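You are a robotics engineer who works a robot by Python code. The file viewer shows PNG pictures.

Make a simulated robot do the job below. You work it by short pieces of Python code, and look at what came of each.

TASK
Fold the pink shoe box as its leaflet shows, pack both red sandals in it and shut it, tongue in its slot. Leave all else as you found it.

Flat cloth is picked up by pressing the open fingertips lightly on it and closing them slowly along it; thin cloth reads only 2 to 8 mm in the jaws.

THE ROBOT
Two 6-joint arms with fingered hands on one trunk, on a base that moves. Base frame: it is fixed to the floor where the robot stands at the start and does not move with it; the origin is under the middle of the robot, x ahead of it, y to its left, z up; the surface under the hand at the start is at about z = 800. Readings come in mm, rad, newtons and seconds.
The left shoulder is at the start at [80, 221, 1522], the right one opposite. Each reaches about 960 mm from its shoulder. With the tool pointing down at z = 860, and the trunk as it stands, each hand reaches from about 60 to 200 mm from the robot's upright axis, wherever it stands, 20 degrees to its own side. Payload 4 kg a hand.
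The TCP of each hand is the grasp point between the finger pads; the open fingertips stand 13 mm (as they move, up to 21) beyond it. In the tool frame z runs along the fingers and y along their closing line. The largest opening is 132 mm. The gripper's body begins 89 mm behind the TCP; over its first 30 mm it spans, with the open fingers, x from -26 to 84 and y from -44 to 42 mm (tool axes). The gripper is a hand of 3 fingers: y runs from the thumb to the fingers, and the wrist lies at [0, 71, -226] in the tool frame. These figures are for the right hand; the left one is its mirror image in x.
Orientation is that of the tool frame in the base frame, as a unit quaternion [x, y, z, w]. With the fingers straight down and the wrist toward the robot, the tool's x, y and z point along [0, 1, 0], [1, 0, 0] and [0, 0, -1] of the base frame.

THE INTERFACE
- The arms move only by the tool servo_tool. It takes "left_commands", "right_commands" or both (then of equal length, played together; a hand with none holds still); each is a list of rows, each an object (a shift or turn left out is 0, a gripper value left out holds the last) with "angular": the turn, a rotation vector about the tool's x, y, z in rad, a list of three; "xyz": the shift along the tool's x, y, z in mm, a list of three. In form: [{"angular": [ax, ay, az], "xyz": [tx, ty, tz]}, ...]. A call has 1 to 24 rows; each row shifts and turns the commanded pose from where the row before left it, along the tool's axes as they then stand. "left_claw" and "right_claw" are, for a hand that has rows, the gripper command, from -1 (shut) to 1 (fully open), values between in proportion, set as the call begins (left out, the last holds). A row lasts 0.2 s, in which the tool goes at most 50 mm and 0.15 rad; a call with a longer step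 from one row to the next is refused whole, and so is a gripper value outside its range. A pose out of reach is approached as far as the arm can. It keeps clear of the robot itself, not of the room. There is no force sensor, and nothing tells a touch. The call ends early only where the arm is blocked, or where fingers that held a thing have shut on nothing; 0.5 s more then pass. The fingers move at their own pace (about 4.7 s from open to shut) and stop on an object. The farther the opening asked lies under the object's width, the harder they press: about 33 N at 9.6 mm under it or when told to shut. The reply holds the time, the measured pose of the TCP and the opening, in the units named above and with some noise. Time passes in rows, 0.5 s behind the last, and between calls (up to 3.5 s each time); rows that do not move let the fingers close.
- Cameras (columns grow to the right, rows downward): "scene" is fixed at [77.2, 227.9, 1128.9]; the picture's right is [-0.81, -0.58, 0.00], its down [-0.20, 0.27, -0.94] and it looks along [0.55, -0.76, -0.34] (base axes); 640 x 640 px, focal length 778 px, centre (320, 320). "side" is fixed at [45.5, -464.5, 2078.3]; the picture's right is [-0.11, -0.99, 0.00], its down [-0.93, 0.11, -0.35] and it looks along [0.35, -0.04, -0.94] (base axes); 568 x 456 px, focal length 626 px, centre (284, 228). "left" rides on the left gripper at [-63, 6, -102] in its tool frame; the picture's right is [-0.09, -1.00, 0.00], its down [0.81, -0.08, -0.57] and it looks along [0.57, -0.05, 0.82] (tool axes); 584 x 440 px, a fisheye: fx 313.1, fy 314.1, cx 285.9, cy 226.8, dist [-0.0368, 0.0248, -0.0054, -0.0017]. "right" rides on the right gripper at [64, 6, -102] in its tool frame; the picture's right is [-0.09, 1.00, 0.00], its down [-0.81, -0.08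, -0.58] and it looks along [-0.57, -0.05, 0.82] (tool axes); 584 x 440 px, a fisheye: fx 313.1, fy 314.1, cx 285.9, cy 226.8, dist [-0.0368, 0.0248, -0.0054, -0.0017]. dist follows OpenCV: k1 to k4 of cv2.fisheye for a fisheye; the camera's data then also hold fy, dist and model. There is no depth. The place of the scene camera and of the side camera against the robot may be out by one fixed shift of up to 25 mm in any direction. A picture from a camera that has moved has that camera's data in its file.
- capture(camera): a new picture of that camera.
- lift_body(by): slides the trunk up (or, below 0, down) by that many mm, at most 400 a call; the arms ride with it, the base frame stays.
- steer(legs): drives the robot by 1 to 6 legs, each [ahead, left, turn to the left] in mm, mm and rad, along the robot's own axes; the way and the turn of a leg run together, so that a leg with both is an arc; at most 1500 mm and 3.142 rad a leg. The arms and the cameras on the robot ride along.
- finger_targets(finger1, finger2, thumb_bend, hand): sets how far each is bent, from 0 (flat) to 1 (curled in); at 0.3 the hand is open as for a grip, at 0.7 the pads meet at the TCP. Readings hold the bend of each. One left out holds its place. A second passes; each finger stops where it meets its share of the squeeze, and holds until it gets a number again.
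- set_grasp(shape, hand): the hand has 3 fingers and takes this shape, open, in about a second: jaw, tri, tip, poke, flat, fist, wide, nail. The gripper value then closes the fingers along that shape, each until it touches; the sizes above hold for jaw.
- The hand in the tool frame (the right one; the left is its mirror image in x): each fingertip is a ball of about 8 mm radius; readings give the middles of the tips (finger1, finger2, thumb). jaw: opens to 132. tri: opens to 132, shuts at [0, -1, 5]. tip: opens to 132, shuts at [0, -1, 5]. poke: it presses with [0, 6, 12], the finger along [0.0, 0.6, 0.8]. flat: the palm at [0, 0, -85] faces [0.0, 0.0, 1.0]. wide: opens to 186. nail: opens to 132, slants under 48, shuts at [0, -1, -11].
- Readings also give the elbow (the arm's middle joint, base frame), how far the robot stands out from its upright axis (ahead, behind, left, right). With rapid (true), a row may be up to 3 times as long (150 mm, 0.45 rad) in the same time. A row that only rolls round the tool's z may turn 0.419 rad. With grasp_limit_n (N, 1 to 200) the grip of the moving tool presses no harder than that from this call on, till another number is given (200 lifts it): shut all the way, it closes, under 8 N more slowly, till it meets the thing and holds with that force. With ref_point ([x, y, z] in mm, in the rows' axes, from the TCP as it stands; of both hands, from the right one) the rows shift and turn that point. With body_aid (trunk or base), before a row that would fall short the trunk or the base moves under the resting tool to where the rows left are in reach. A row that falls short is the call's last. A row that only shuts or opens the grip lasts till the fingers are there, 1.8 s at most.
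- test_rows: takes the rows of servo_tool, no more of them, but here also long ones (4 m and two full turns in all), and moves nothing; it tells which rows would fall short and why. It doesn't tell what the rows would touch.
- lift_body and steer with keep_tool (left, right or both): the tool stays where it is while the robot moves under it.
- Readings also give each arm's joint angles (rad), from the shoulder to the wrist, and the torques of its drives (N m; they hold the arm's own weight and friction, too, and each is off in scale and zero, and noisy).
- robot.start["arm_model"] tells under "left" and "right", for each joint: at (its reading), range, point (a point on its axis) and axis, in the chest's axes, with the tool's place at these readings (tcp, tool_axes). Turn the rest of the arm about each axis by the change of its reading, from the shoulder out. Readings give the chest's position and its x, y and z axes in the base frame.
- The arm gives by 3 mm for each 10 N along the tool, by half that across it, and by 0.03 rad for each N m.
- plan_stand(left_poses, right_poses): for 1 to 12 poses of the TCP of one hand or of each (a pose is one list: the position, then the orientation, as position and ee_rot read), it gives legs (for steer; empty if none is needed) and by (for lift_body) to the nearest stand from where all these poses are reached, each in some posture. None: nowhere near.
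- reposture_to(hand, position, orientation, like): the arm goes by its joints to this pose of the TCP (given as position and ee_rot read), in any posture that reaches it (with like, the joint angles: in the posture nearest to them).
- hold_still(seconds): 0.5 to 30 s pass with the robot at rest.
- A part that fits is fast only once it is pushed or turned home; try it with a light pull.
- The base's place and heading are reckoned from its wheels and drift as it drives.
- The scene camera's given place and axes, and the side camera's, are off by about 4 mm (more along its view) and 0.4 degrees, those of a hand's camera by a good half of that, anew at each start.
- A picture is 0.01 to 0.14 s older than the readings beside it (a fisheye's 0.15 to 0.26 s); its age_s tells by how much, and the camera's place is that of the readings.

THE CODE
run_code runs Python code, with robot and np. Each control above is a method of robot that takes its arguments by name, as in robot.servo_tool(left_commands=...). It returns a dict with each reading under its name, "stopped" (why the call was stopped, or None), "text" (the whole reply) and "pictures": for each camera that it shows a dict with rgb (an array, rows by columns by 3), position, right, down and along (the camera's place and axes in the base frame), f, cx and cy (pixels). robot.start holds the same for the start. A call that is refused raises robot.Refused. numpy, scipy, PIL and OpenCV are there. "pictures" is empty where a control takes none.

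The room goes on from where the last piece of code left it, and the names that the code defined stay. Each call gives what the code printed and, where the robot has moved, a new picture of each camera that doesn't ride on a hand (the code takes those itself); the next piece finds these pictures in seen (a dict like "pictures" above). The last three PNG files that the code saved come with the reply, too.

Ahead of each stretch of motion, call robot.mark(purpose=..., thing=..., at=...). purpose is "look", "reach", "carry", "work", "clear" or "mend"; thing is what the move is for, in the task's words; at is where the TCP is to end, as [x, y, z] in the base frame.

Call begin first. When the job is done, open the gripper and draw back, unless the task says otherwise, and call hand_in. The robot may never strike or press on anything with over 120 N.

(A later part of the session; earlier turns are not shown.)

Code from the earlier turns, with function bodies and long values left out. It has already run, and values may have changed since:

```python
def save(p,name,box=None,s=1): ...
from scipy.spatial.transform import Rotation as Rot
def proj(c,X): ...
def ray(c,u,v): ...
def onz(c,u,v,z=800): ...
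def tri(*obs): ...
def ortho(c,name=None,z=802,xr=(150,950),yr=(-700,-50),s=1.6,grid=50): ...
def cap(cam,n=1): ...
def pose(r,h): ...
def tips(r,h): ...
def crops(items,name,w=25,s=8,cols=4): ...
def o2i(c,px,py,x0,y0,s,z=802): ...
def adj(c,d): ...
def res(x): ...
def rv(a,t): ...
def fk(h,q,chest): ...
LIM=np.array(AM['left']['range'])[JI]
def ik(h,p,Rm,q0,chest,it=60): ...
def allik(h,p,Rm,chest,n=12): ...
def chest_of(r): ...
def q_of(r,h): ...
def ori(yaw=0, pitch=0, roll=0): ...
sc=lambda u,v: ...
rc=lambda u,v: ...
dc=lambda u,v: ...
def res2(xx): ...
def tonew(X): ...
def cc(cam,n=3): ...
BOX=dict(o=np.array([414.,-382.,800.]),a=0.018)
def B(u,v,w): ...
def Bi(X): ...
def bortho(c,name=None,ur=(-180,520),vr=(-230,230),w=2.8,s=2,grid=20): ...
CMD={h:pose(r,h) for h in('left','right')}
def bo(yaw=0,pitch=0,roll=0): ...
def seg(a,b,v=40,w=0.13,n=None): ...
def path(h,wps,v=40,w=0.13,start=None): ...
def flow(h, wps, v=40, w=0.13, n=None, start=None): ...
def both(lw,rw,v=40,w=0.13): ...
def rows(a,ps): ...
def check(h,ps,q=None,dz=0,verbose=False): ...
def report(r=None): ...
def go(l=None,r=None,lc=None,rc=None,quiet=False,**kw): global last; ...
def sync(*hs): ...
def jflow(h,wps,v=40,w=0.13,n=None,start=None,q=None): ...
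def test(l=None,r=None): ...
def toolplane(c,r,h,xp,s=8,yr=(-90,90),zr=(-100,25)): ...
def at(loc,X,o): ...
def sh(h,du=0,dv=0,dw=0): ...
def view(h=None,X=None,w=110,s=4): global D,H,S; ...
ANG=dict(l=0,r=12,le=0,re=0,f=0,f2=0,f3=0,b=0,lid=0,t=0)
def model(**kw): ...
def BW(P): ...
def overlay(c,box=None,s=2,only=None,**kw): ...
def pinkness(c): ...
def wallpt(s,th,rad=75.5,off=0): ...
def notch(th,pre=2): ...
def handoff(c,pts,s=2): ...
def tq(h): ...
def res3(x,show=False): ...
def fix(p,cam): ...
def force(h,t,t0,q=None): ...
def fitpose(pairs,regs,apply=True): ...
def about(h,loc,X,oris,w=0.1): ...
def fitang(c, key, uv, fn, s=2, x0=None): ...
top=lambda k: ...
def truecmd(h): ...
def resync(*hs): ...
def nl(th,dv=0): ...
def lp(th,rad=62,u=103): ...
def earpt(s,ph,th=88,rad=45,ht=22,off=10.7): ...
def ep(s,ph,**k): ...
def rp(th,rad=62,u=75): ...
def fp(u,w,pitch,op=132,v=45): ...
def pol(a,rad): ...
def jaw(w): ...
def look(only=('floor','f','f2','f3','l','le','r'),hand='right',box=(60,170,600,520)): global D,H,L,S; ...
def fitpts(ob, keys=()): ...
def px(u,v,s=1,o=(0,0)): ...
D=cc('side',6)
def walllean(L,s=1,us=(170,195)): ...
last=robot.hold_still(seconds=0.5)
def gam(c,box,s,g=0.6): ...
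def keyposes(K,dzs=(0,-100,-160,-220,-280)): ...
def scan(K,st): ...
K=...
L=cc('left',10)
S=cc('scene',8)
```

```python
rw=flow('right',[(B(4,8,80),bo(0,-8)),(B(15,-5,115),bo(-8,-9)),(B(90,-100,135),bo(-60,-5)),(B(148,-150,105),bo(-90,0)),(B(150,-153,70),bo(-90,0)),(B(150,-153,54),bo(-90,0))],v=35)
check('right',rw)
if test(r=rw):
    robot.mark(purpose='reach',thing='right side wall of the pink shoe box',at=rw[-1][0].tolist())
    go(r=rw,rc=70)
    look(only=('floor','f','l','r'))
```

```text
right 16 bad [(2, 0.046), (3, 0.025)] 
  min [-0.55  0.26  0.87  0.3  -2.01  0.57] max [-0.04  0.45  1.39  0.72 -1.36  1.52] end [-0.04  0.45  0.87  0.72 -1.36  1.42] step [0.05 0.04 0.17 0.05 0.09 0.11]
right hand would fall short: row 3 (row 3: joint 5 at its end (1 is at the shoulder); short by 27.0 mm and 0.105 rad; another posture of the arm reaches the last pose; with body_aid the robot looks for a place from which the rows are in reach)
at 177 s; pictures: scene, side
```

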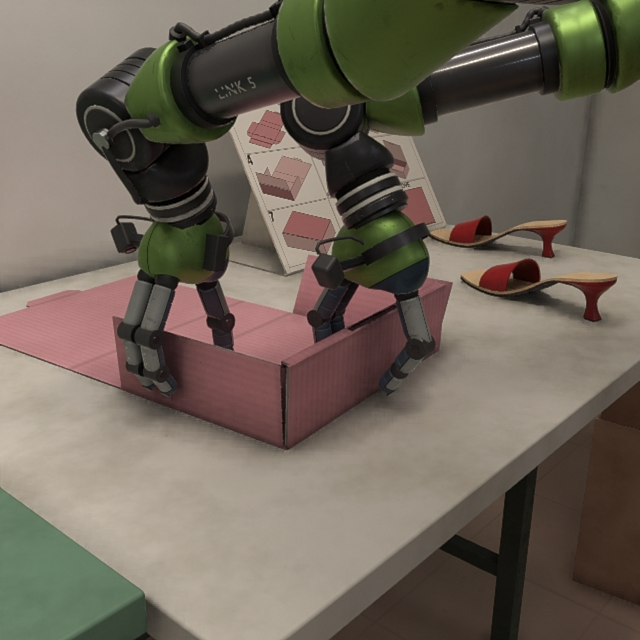

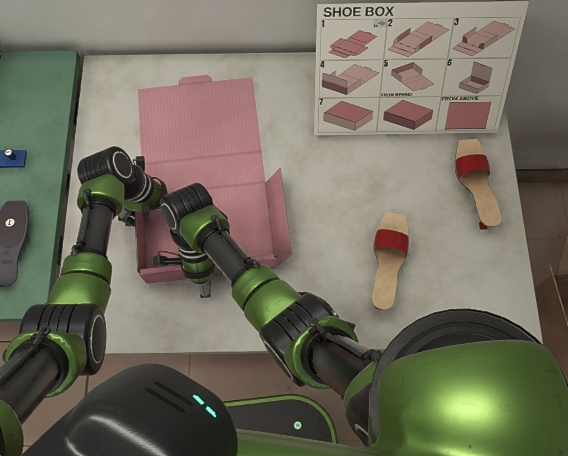

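```python
rw=flow('right',[(B(4,6,80),bo(0,-13)),(B(15,-8,118),bo(-10,-17)),(B(90,-100,135),bo(-60,-8)),(B(148,-150,105),bo(-90,0)),(B(150,-153,70),bo(-90,0)),(B(150,-153,54),bo(-90,0))],v=35)
check('right',rw)
if test(r=rw):
    robot.mark(purpose='reach',thing='right side wall of the pink shoe box',at=rw[-1][0].tolist())
    go(r=rw,rc=70)
    look(only=('floor','f','l','r'))
```

```text
right 16 bad [] 
  min [-0.57  0.18  0.87  0.27 -1.96  0.58] max [-0.04  0.45  1.49  0.72 -1.36  1.52] end [-0.04  0.45  0.87  0.72 -1.36  1.42] step [0.05 0.06 0.18 0.04 0.09 0.12]
every row is in reach
left box [137.1 132.4  30. ] err [ 2.3 -1.4  5. ] [-1.6 -0.3 -0.1] w 77.4 tips [[149.3, 146.4, 27.5], [124.8, 146.3, 27.4], [135.1, 56.9, 9.2]] 
   q [-0.096  0.389  0.932  0.476 -1.302  1.534] tq [-0.55 12.05  2.27 -1.04  0.29  0.1 ] bend [0.67, 0.67, 0.26]
right box [ 150.5 -153.3   56.6] err [ 0.5 -0.3  2.6] [ 0.  -0.5  0.1] w 68.6 tips [[162.4, -196.9, 51.8], [138.8, -195.4, 51.8], [150.8, -108.8, 52.6]] 
   q [-0.044  0.428  0.918  0.714 -1.377  1.442] tq [ 0.11 15.12  6.61  0.56  0.15  0.04] bend [0.49, 0.49, 0.49]
t 180.9 chest [-16.2, -393.3, 1520.6] stopped None
at 181 s; pictures: scene, side, a.png, b.png
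```

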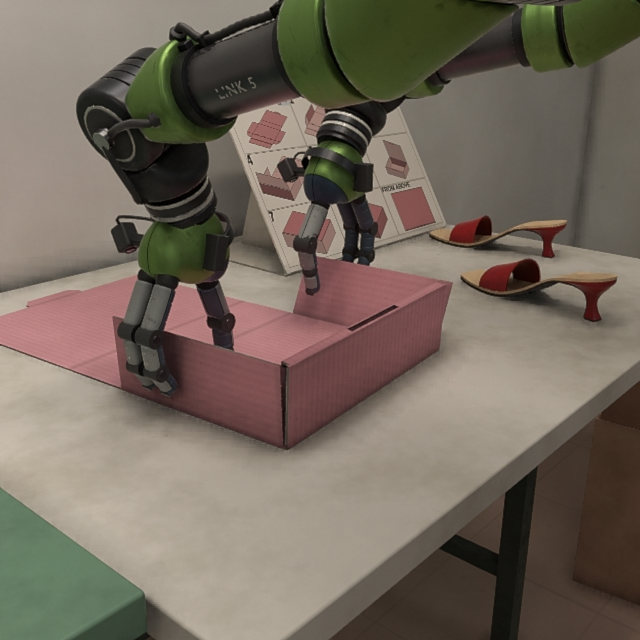

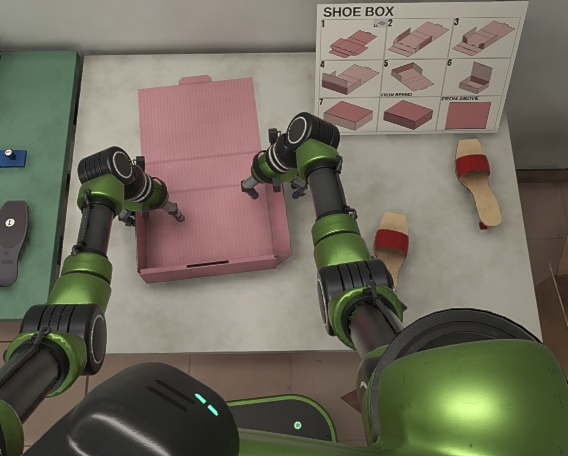

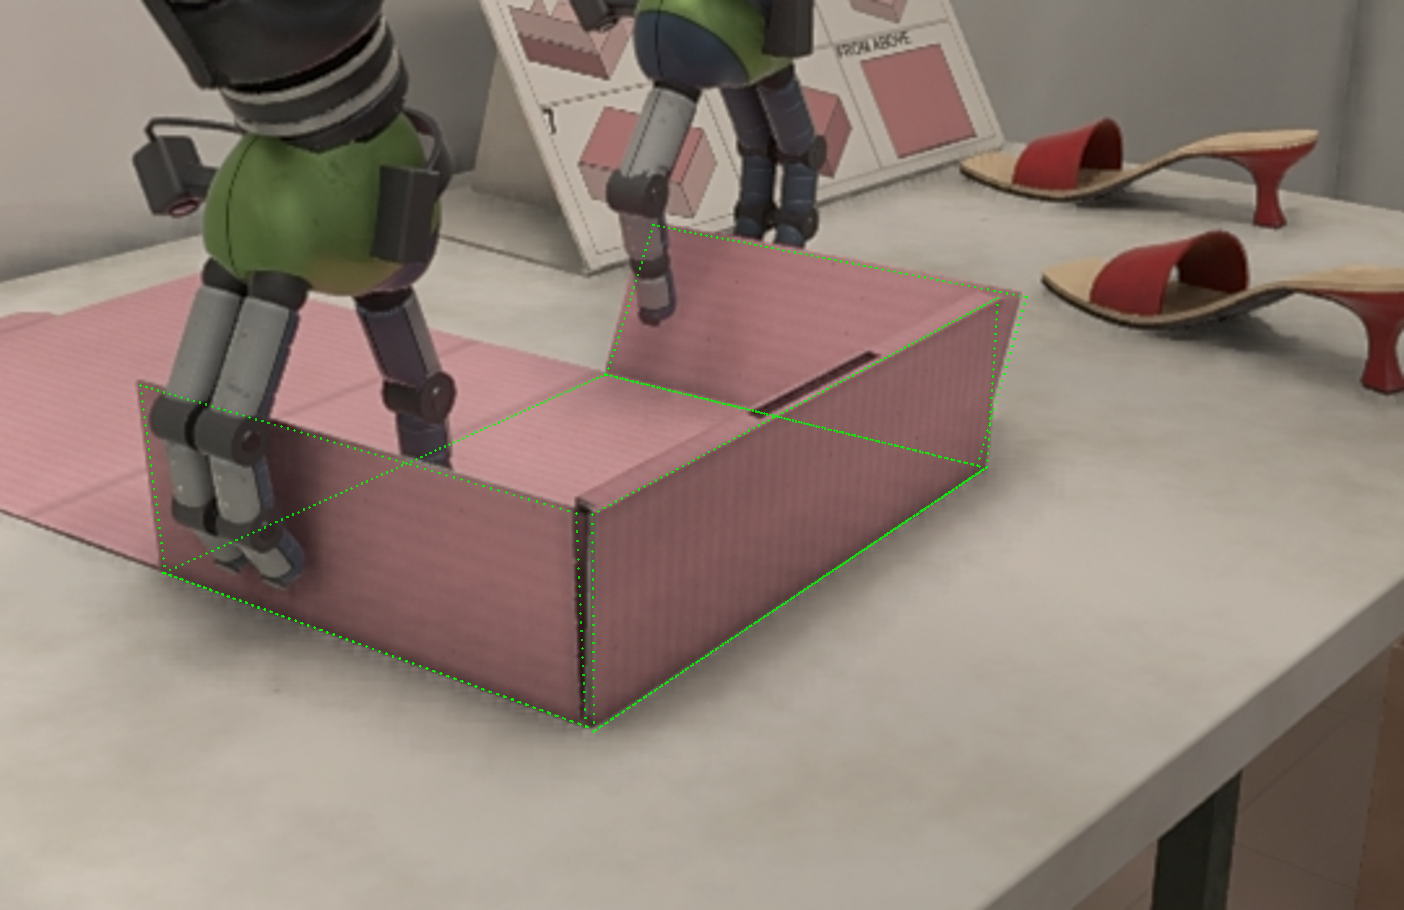

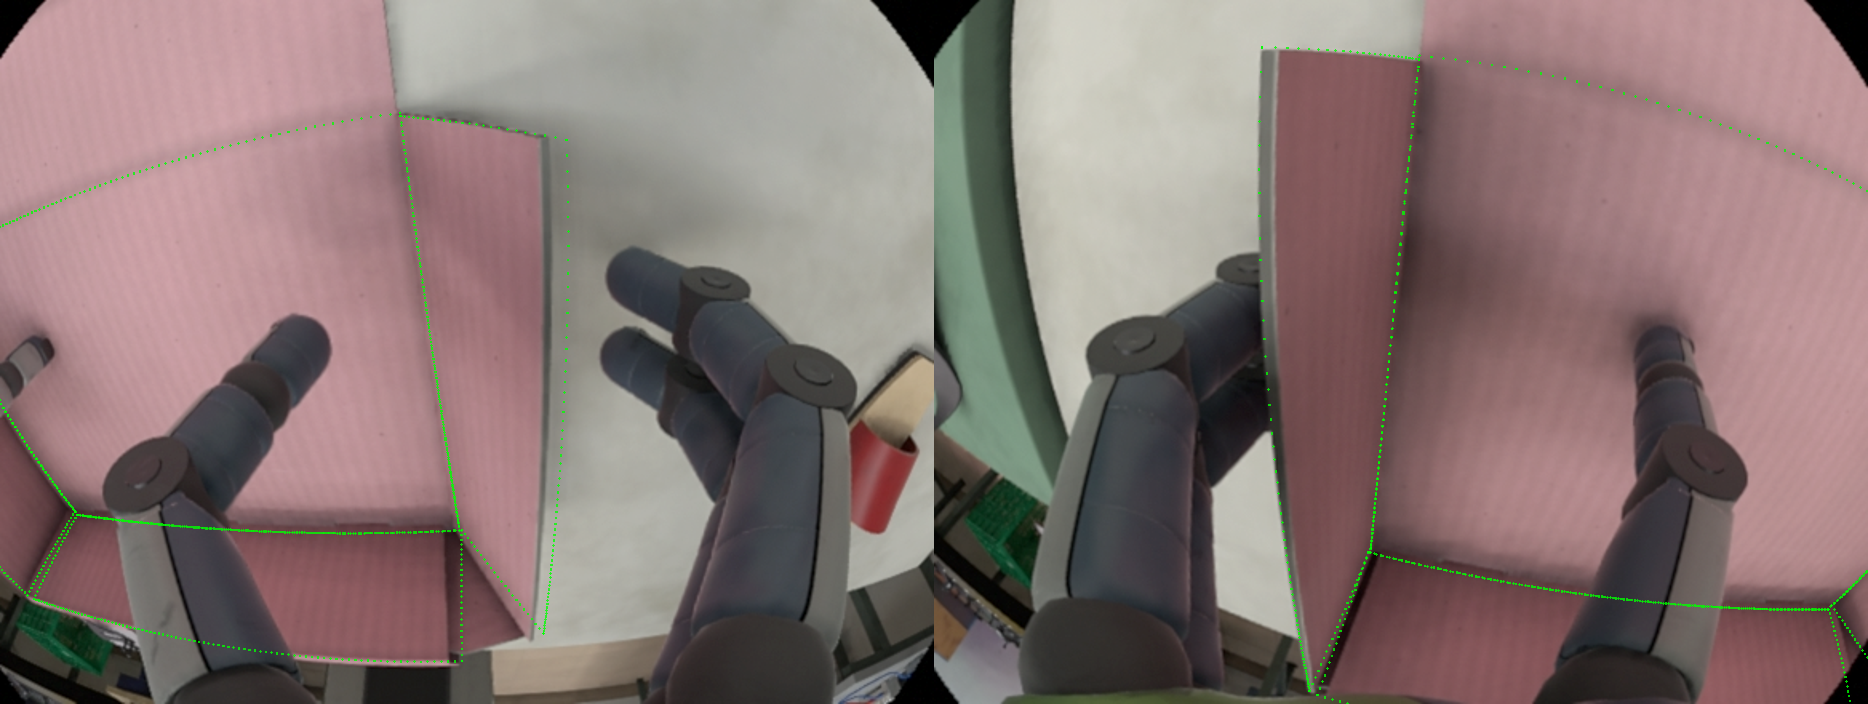

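```python
t0=tq('right')
tg=(B(150,-139,56),bo(-90,0))
robot.mark(purpose='work',thing='right side wall of the pink shoe box',at=tg[0].tolist())
rw=path('right',[tg],v=1.6)
go(r=rw,rc=20)
print(force('right',tq('right'),t0))
ANG['r']=80
look(only=('floor','f','l','r'))
```

```text
left box [137.1 132.5  30. ] err [ 2.3 -1.3  5. ] [-1.6 -0.3 -0.1] w 77.6 tips [[149.8, 146.1, 29.0], [124.8, 146.4, 27.4], [135.1, 57.0, 9.2]] 
   q [-0.096  0.389  0.932  0.476 -1.302  1.534] tq [-0.39 12.18  2.97 -1.05  0.38  0.13] bend [0.67, 0.67, 0.26]
right box [ 152.2 -138.2   58.3] err [2.2 0.9 2.3] [ 0.  -0.3  0.2] w 21.0 tips [[164.3, -156.9, 52.9], [139.3, -156.9, 53.8], [152.3, -118.5, 54.3]] 
   q [-0.073  0.433  0.916  0.716 -1.36   1.464] tq [-0.1  14.75  6.77  0.54  0.2   0.16] bend [0.64, 0.64, 0.64]
t 183.1 chest [-16.1, -393.2, 1520.6] stopped None
[ 0.  -0.2  0.2]
at 183 s; pictures: scene, side, a.png, b.png
```

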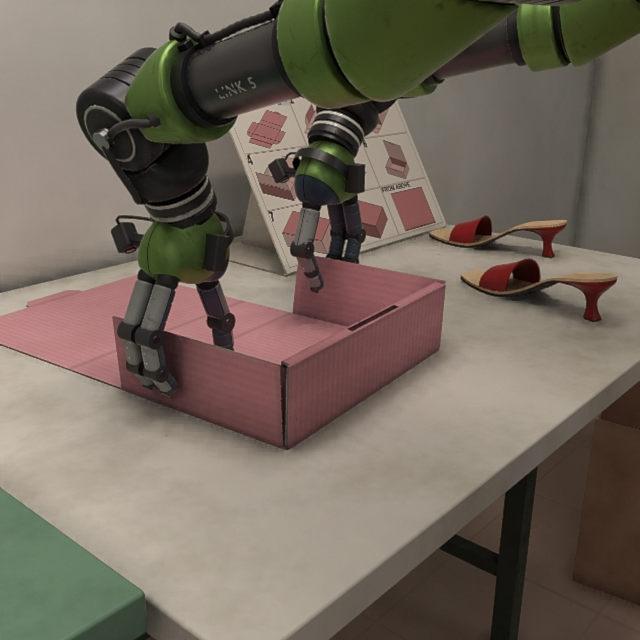

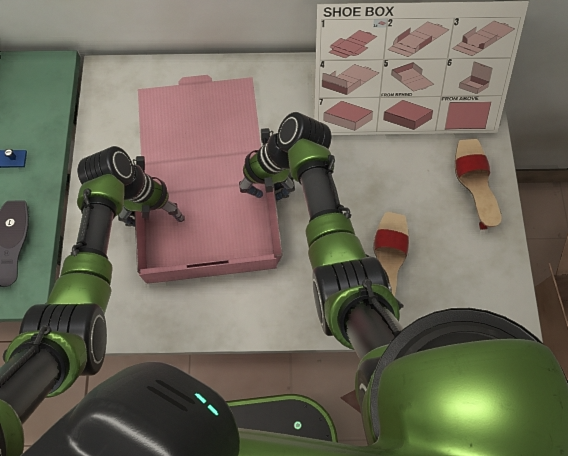

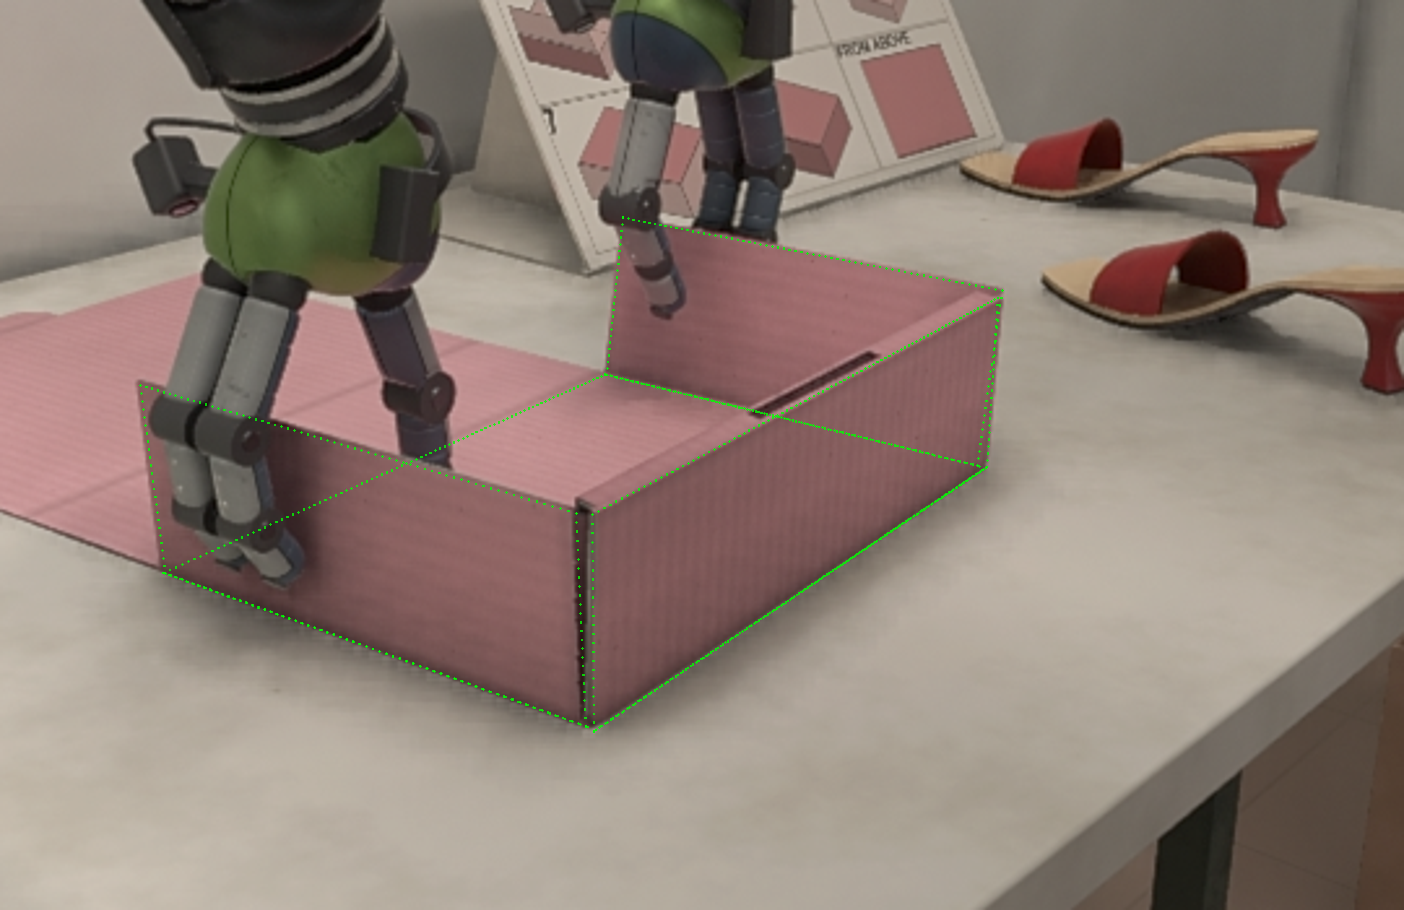

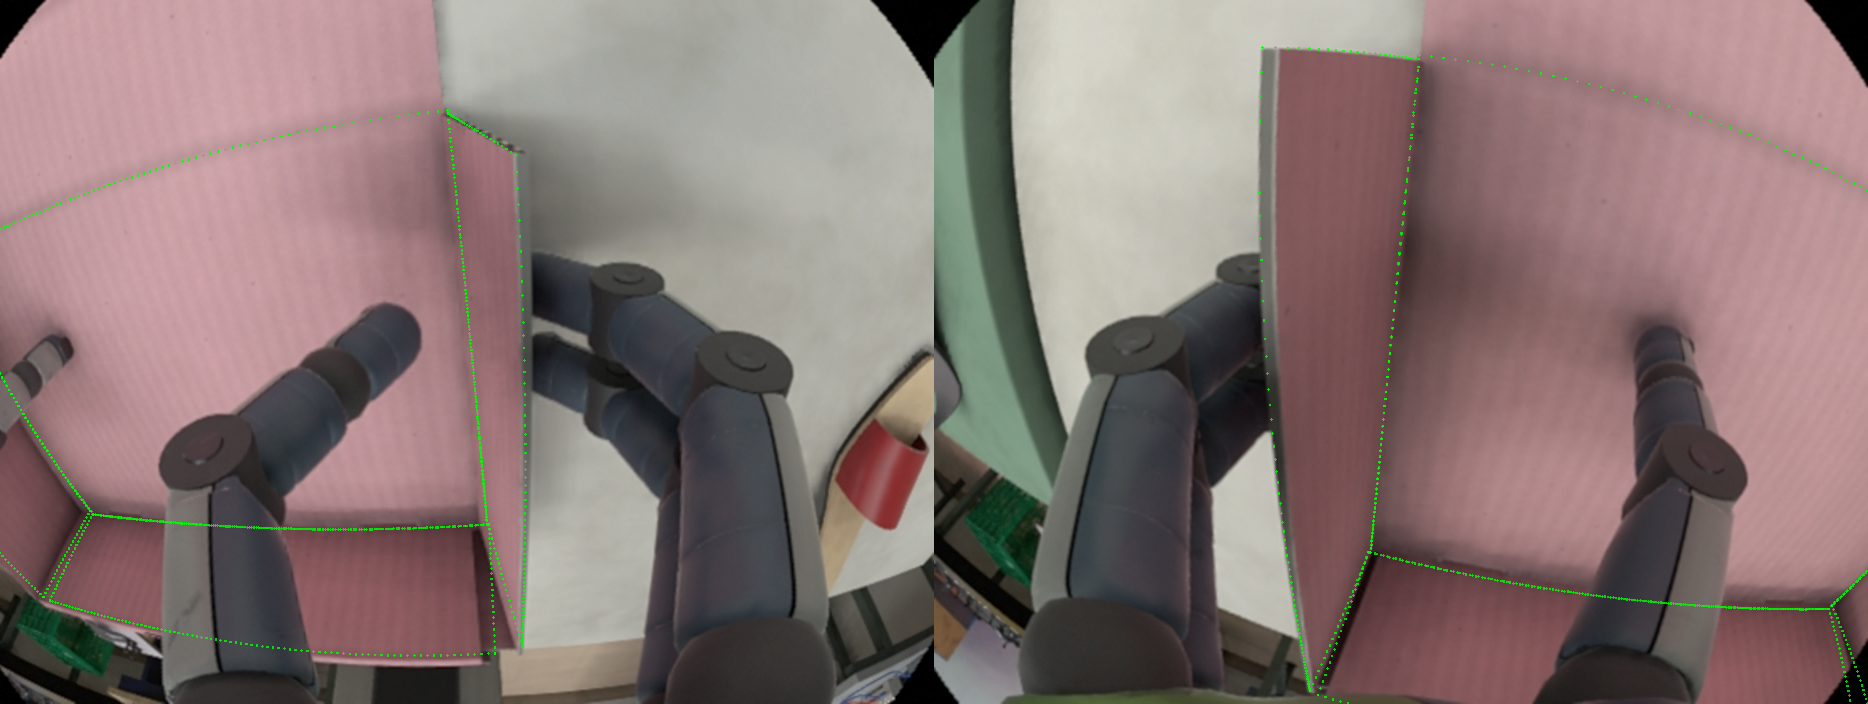

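```python
go(r=[CMD['right']]*4,rc=0,quiet=True)
lw=flow('left',[(B(137,141,60),bo(90,-14)),(B(140,148,112),bo(88,-10)),(B(170,190,145),bo(40,-18)),(B(210,205,140),bo(-15,-30)),(B(235,200,120),bo(-50,-40))],v=35,w=0.14)
check('left',lw)
if test(l=lw):
    robot.mark(purpose='reach',thing='lid of the pink shoe box',at=lw[-1][0].tolist())
    go(l=lw,quiet=True)
    last=robot.set_grasp(shape='poke',hand='left');report();print(last['left_fingertips'])
    ANG['r']=88
    look(only=('floor','f','l','r'))
```

```text
left 21 bad [] 
  min [-0.09  0.35  1.   -0.05 -1.93 -0.99] max [ 0.13  0.48  1.25  0.51 -1.38  1.59] end [ 0.13  0.48  1.   -0.   -1.48 -0.99] step [0.03 0.03 0.13 0.06 0.12 0.15]
every row is in reach
left box [235.5 201.6 119.1] err [ 0.5  1.6 -0.9] [ 0.2 -0.   0.1] w 0.1 tips [[224.4, 196.2, 144.0], [242.3, 211.1, 143.8], [241.1, 193.9, 145.8]] 
   q [ 0.136  0.461  1.038 -0.005 -1.496 -0.993] tq [-0.6  21.37  7.74  0.1   0.43  0.04] bend [0.75, 0.75, 0.8]
right box [ 153.  -137.3   56.8] err [3.  1.8 0.8] [-0.1 -0.3  0.1] w 6.2 tips [[165.1, -148.1, 53.1], [140.8, -148.3, 53.3], [153.3, -136.1, 56.5]] 
   q [-0.072  0.431  0.918  0.714 -1.36   1.464] tq [-0.02 15.71  6.43  0.64  0.05  0.1 ] bend [0.69, 0.69, 0.75]
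t 191.5 chest [-16.1, -391.8, 1521.6] stopped None
[[-11.9, 13.6, -21.1], [11.4, 13.5, -20.8], [-0.6, 24.4, -14.4]]
at 192 s; pictures: scene, side, a.png, b.png
```

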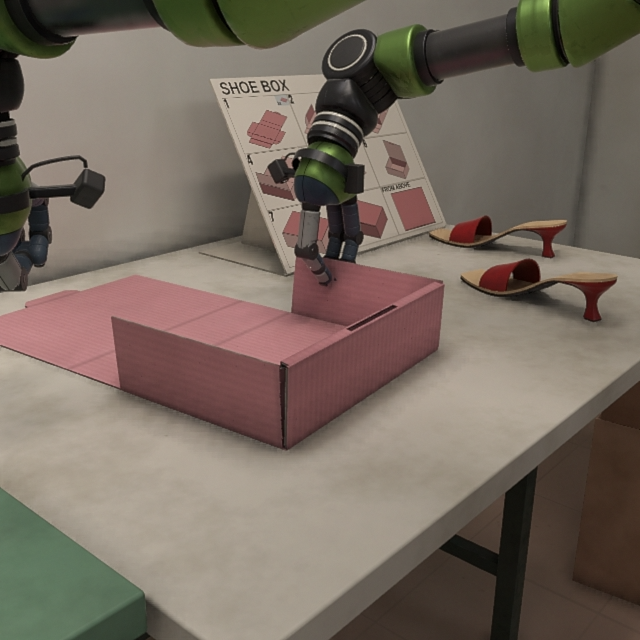

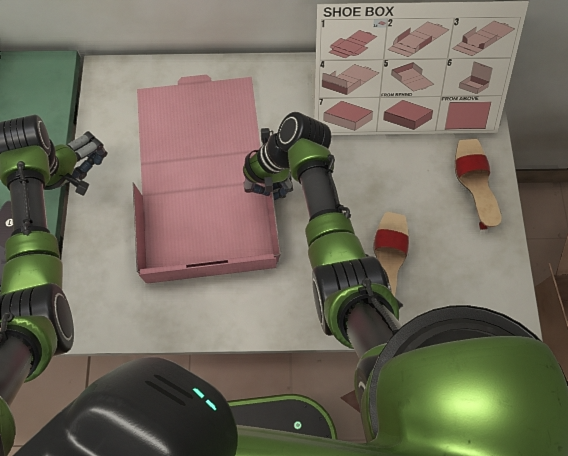

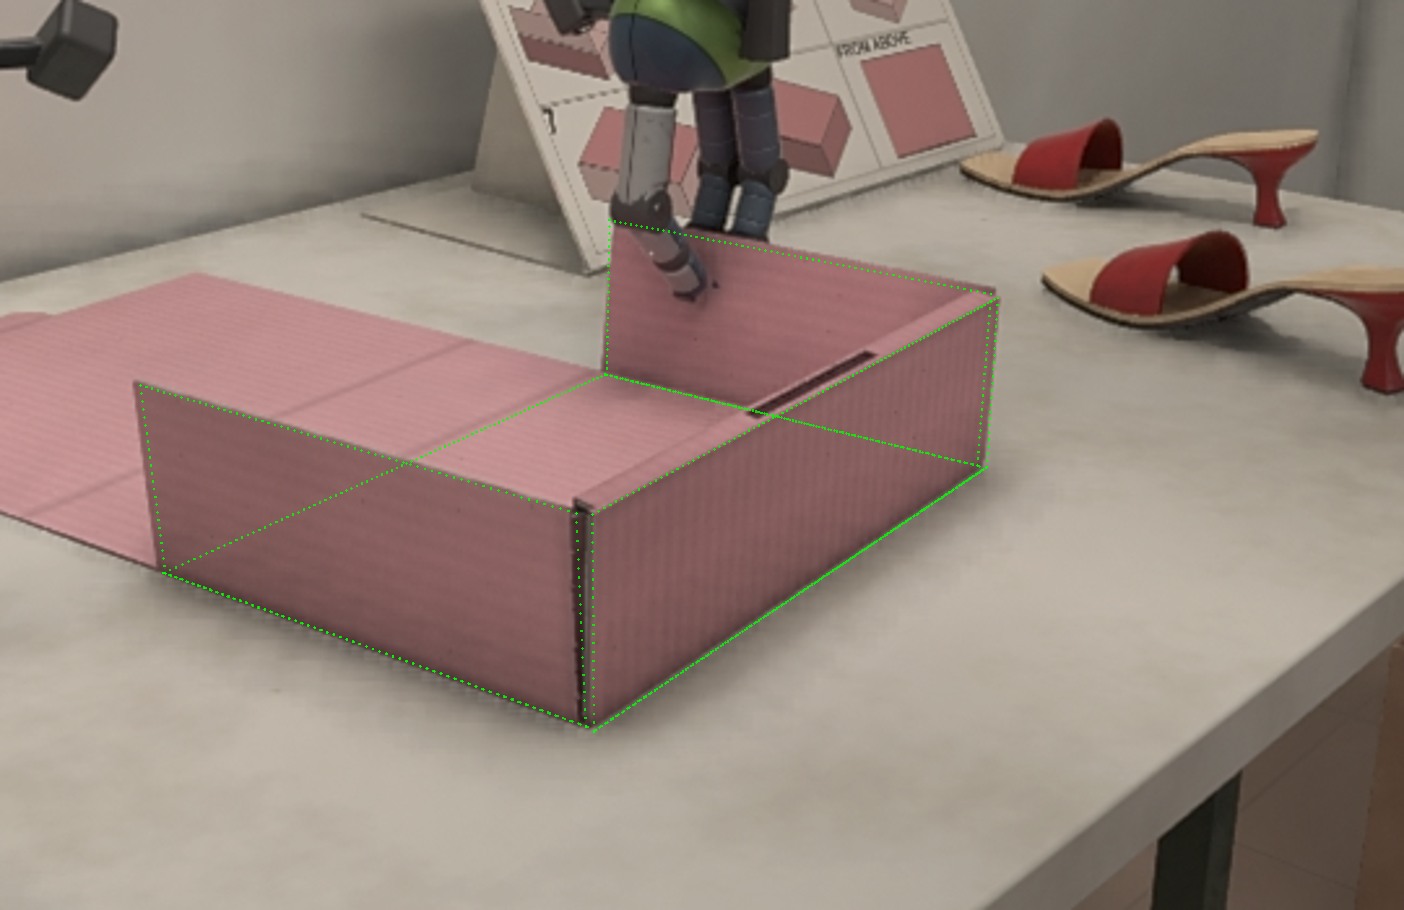

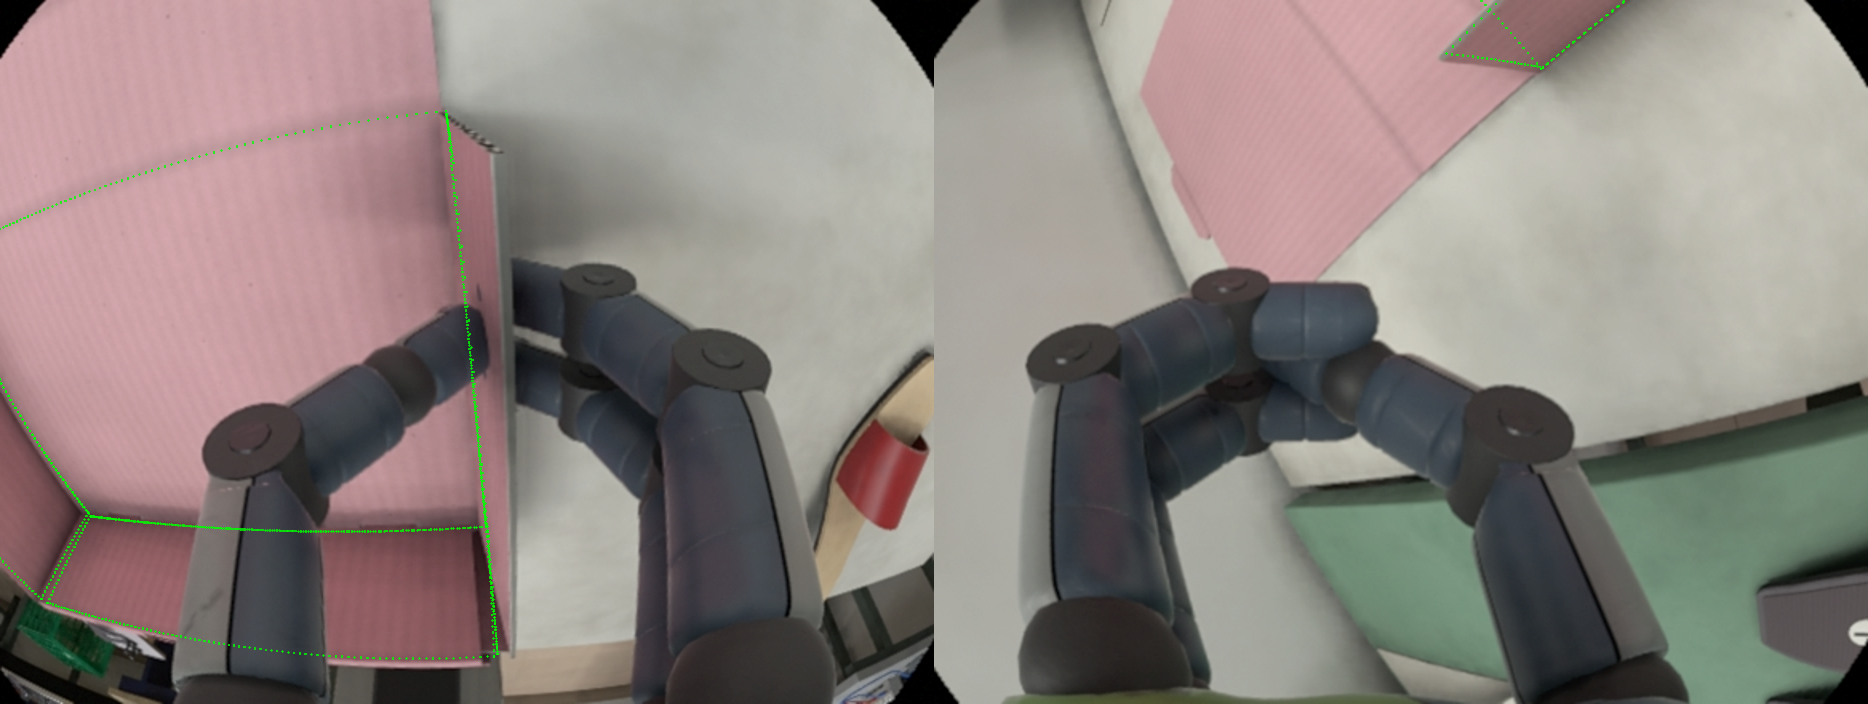

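```python
robot.mark(purpose='reach',thing='lid of the pink shoe box',at=CMD['left'][0].tolist())
last=robot.lift_body(by=-90,keep_tool='both');report();print(last['left_fingertips'],last['left_shape']);resync('left','right')
look(only=('floor','f','l','r'))
save(gam(D,(0,100,140,230),8),'c.png')
```

```text
left box [235.5 201.6 119.1] err [ 0.5  1.6 -0.9] [ 0.2 -0.   0.1] w 0.1 tips [[224.0, 196.8, 145.6], [242.2, 212.5, 146.0], [240.7, 195.9, 147.9]] 
   q [ 0.136  0.461  1.037 -0.005 -1.496 -0.993] tq [ 0.33 21.74  7.97  0.08  0.36  0.04] bend [0.75, 0.75, 0.84]
right box [ 153.  -137.3   56.8] err [3.  1.8 0.8] [-0.1 -0.3  0.2] w 5.9 tips [[165.1, -148.1, 53.1], [140.8, -148.3, 53.3], [153.3, -136.1, 56.5]] 
   q [-0.072  0.431  0.918  0.714 -1.36   1.464] tq [ 0.14 15.28  6.79  0.66  0.09  0.07] bend [0.69, 0.69, 0.75]
t 192.1 chest [-16.2, -391.8, 1521.6] stopped the held thing left the tool; the commanded pose is now the measured one
[[-11.8, 14.1, -22.8], [12.2, 14.1, -23.2], [0.4, 24.4, -17.2]] poke
left cmd-mine [-0.  -0.7 -0.7] meas-cmd [ 0.5  2.3 -0.2]
right cmd-mine [1.5 1.6 1.7] meas-cmd [ 1.5  0.2 -0.9]
at 192 s; pictures: scene, side, a.png, b.png, c.png
```

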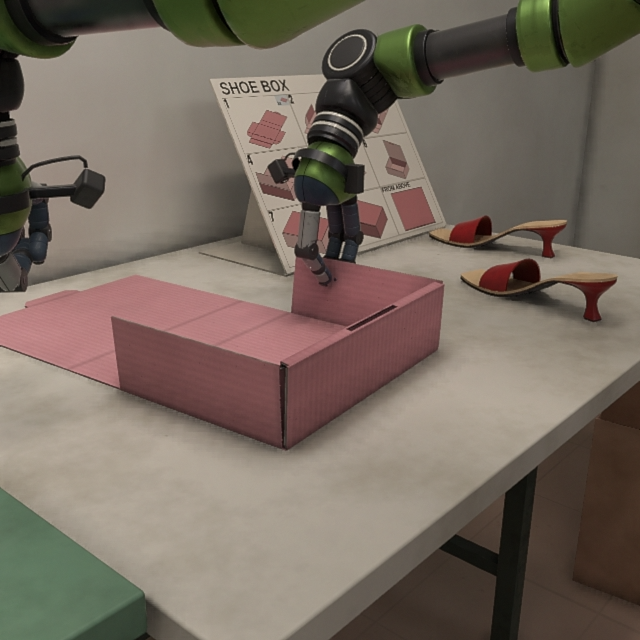

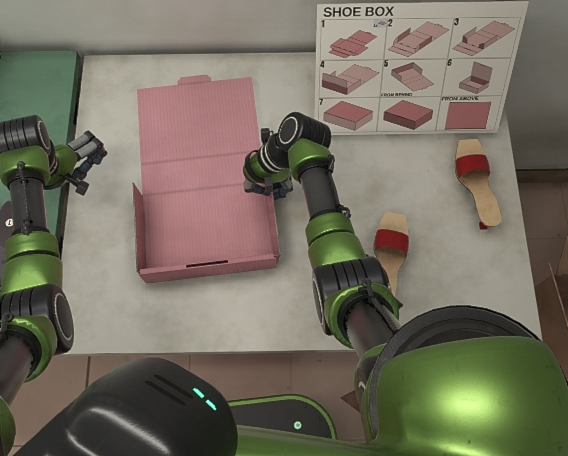

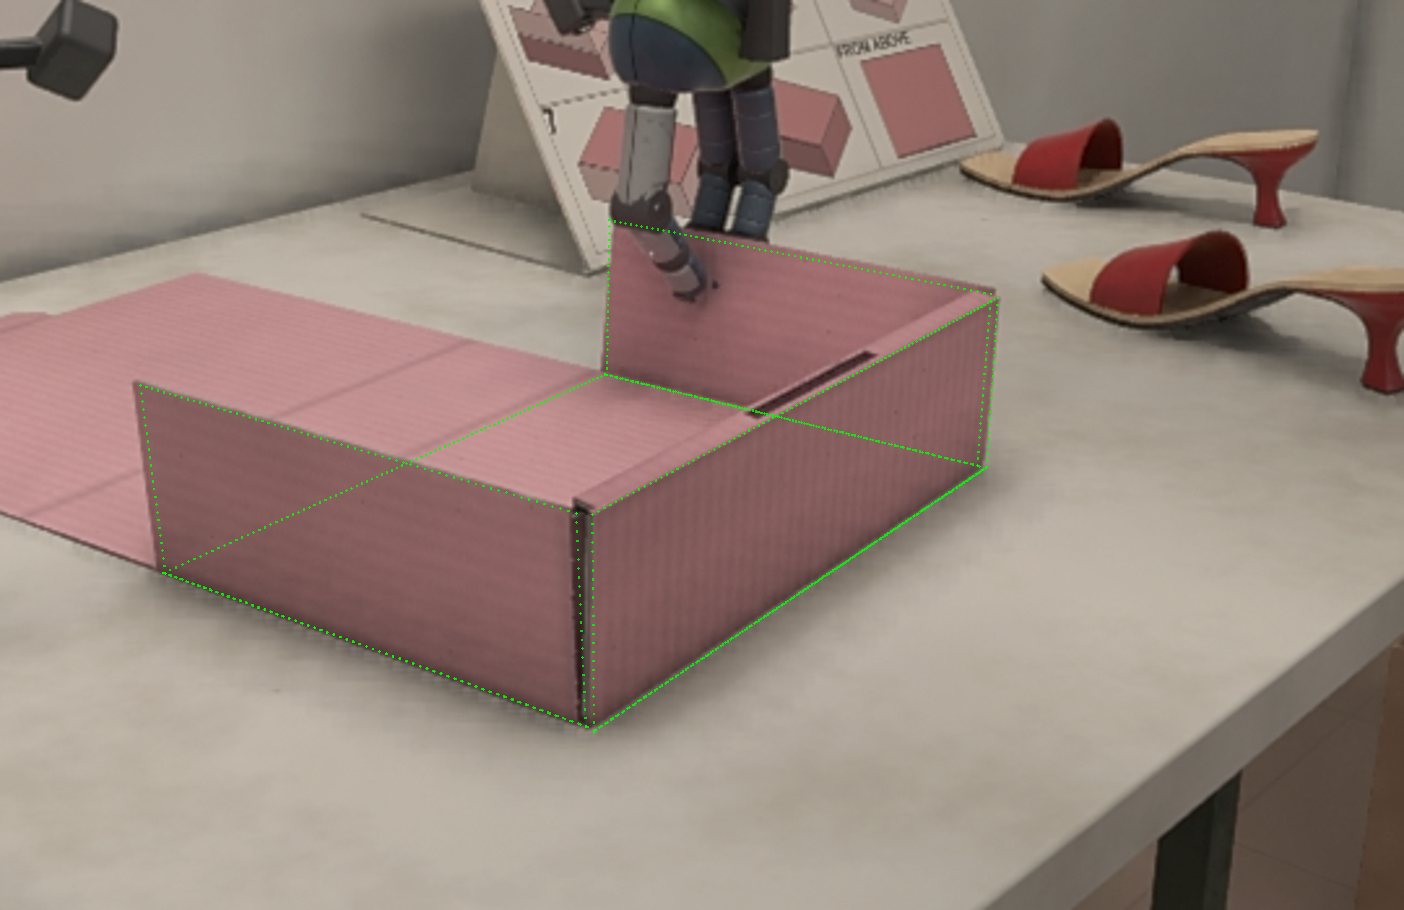

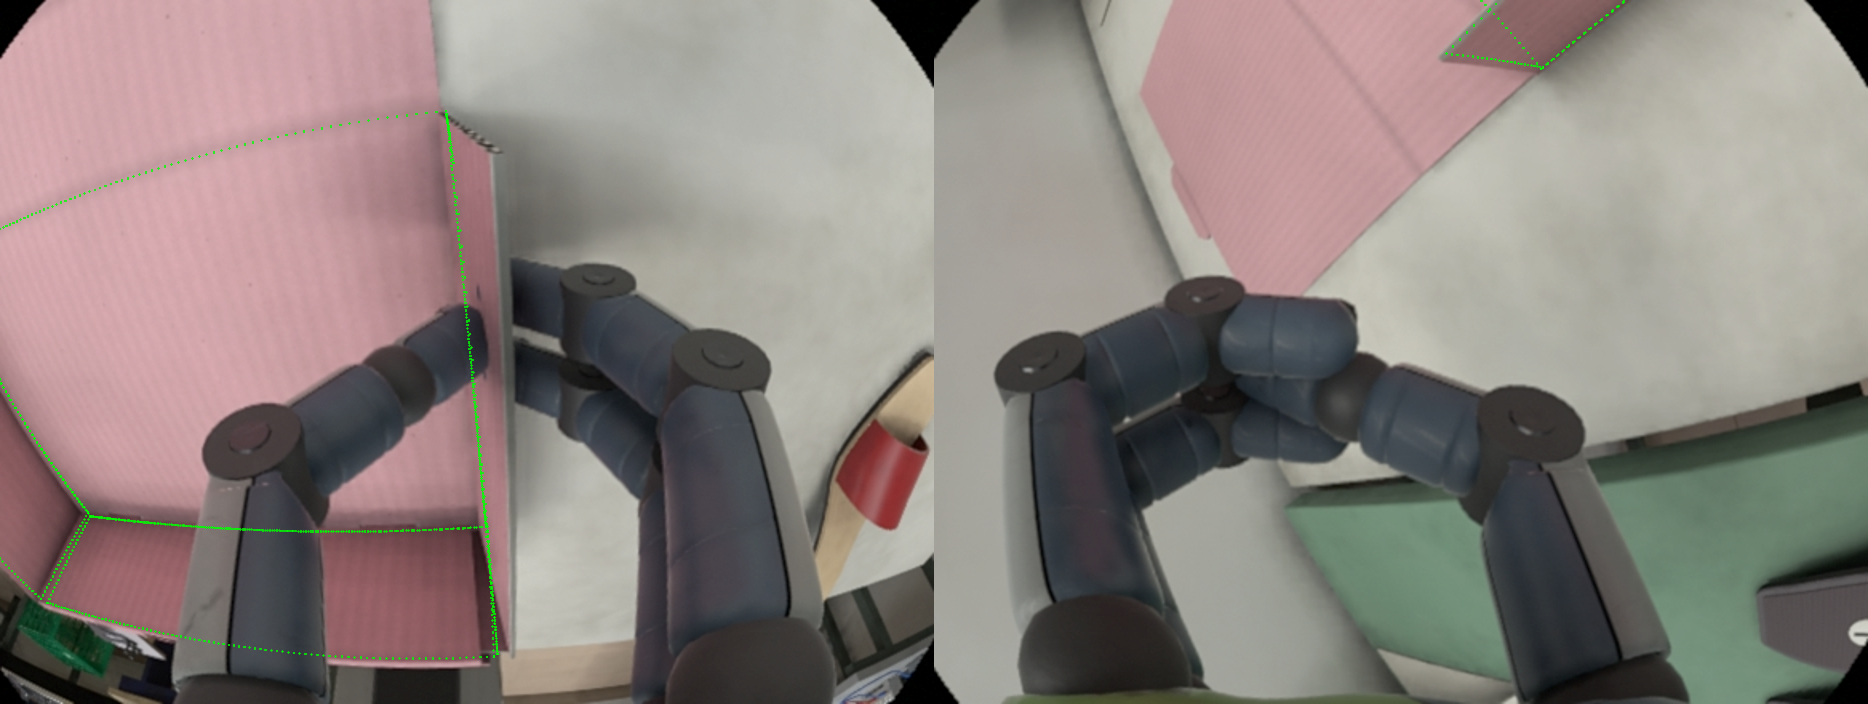

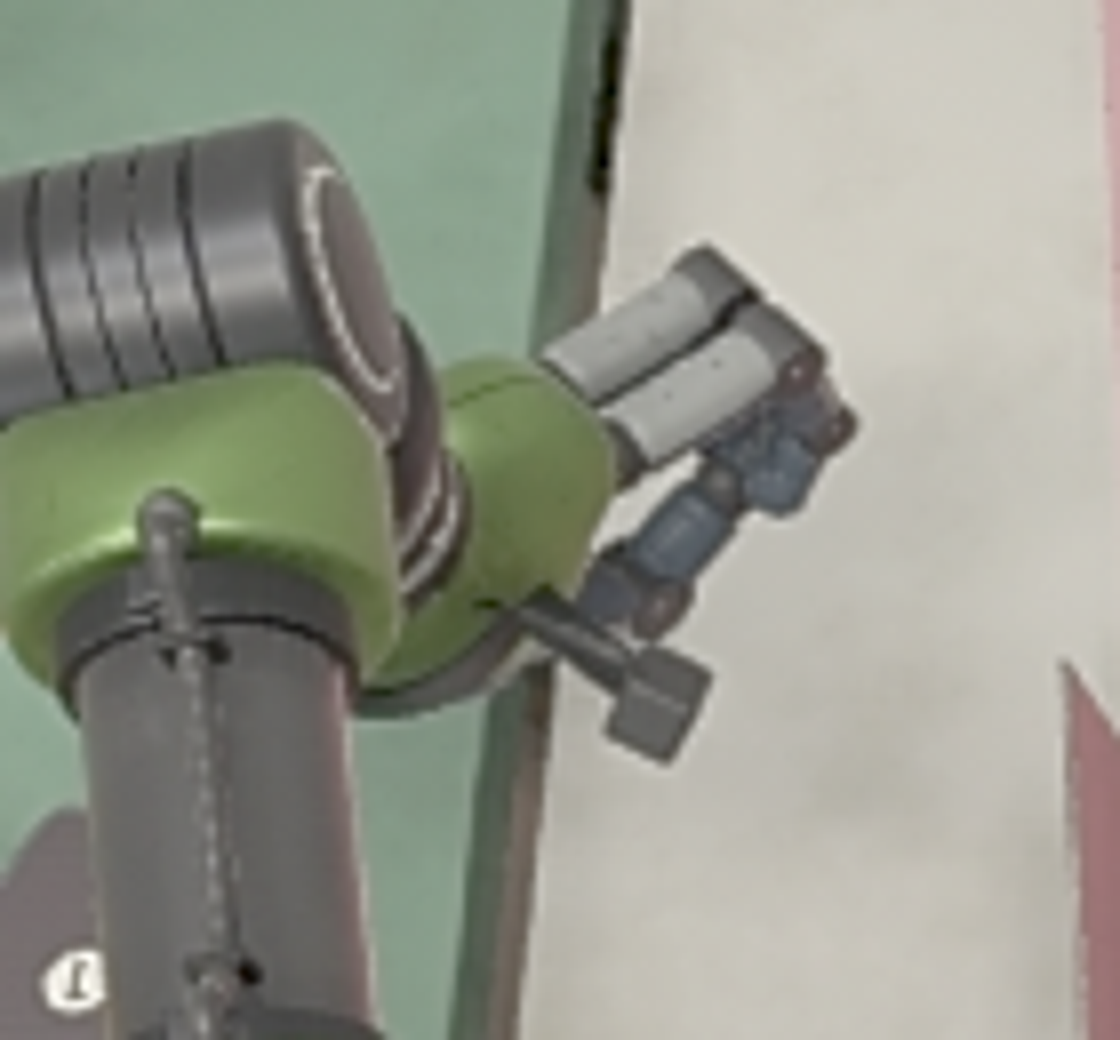

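```python
last=robot.hold_still(seconds=1);report();print(last['left_fingertips'],last['left_shape'],last['right_fingertips'])
L=cc('left',2);save(L,'a.png',None,2)
```

```text
left box [235.5 201.6 119.1] err [ 0.5  2.3 -0.2] [ 0.2 -0.   0.1] w 0.1 tips [[224.1, 196.5, 147.6], [242.3, 211.9, 147.3], [240.3, 196.4, 148.8]] 
   q [ 0.136  0.461  1.037 -0.005 -1.496 -0.993] tq [ 0.46 22.53  8.15  0.03  0.45 -0.01] bend [0.75, 0.75, 0.86]
right box [ 153.  -137.3   56.8] err [ 1.5  0.2 -0.9] [-0.1 -0.3  0.2] w 5.9 tips [[165.1, -148.1, 53.1], [140.8, -148.3, 53.3], [153.3, -136.1, 56.5]] 
   q [-0.072  0.431  0.918  0.714 -1.36   1.464] tq [ 0.11 14.95  6.82  0.6   0.08  0.07] bend [0.69, 0.69, 0.75]
t 193.1 chest [-16.1, -391.8, 1521.6] stopped None
[[-11.9, 15.6, -24.1], [11.9, 15.3, -23.9], [0.4, 24.5, -18.3]] poke [[12.0, 10.9, 3.8], [-12.3, 11.0, 3.4], [0.3, -1.2, 0.3]]
at 193 s; pictures: scene, side, a.png
```

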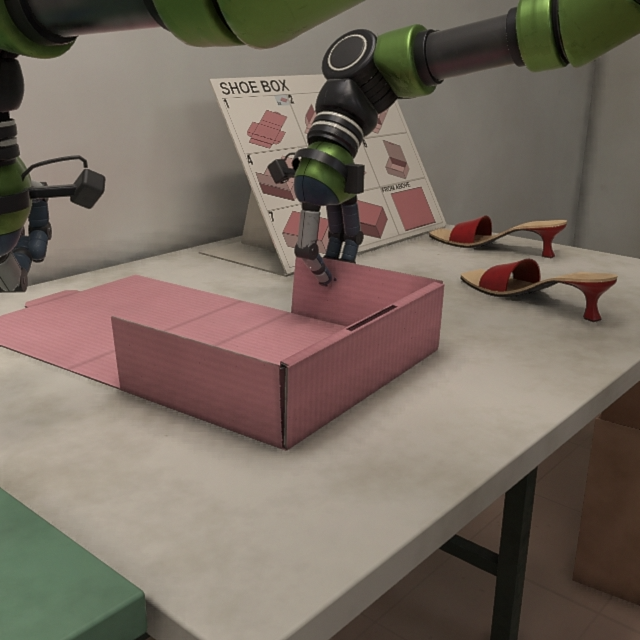

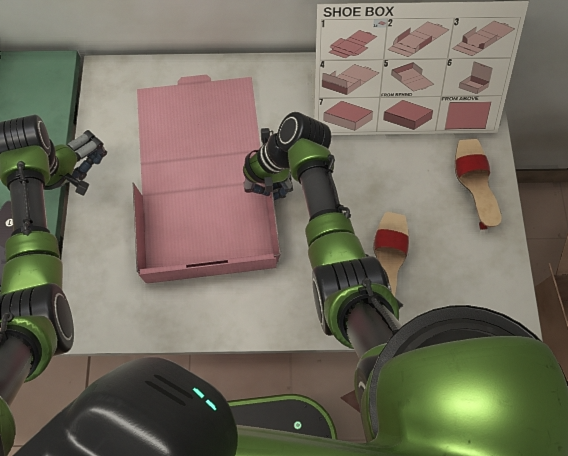

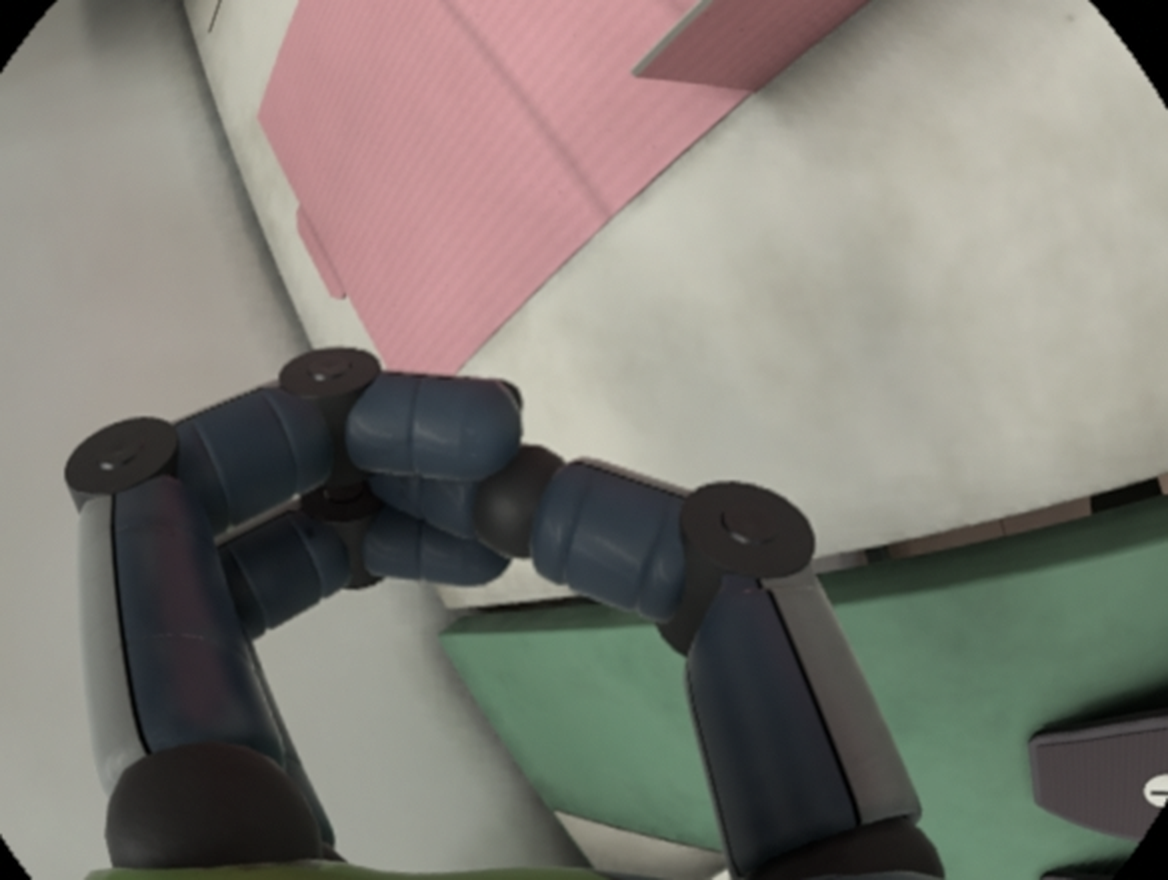

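```python
go(l=[CMD['left']]*2,lc=132);print(last['left_fingertips'],last['left_shape'])
L=cc('left',2);save(L,'a.png',None,2)
```

```text
left box [235.5 201.5 119.2] err [ 0.5  2.2 -0.1] [ 0.2 -0.   0.1] w 0.1 tips [[224.1, 196.4, 147.7], [241.7, 212.2, 148.5], [241.0, 195.1, 149.3]] 
   q [ 0.136  0.461  1.038 -0.005 -1.496 -0.993] tq [-0.2  21.04  8.68  0.07  0.27  0.02] bend [0.75, 0.75, 0.87]
right box [ 153.  -137.3   56.8] err [ 1.5  0.2 -0.9] [-0.1 -0.3  0.2] w 5.9 tips [[165.1, -148.1, 53.1], [140.8, -148.3, 53.3], [153.3, -136.1, 56.5]] 
   q [-0.072  0.431  0.918  0.714 -1.36   1.464] tq [ 0.2  15.37  6.44  0.63  0.1   0.07] bend [0.69, 0.69, 0.75]
t 194.5 chest [-16.1, -391.8, 1521.6] stopped None
[[-11.9, 15.6, -24.1], [11.7, 15.5, -25.2], [0.2, 25.7, -17.7]] poke
at 195 s; pictures: scene, side, a.png
```

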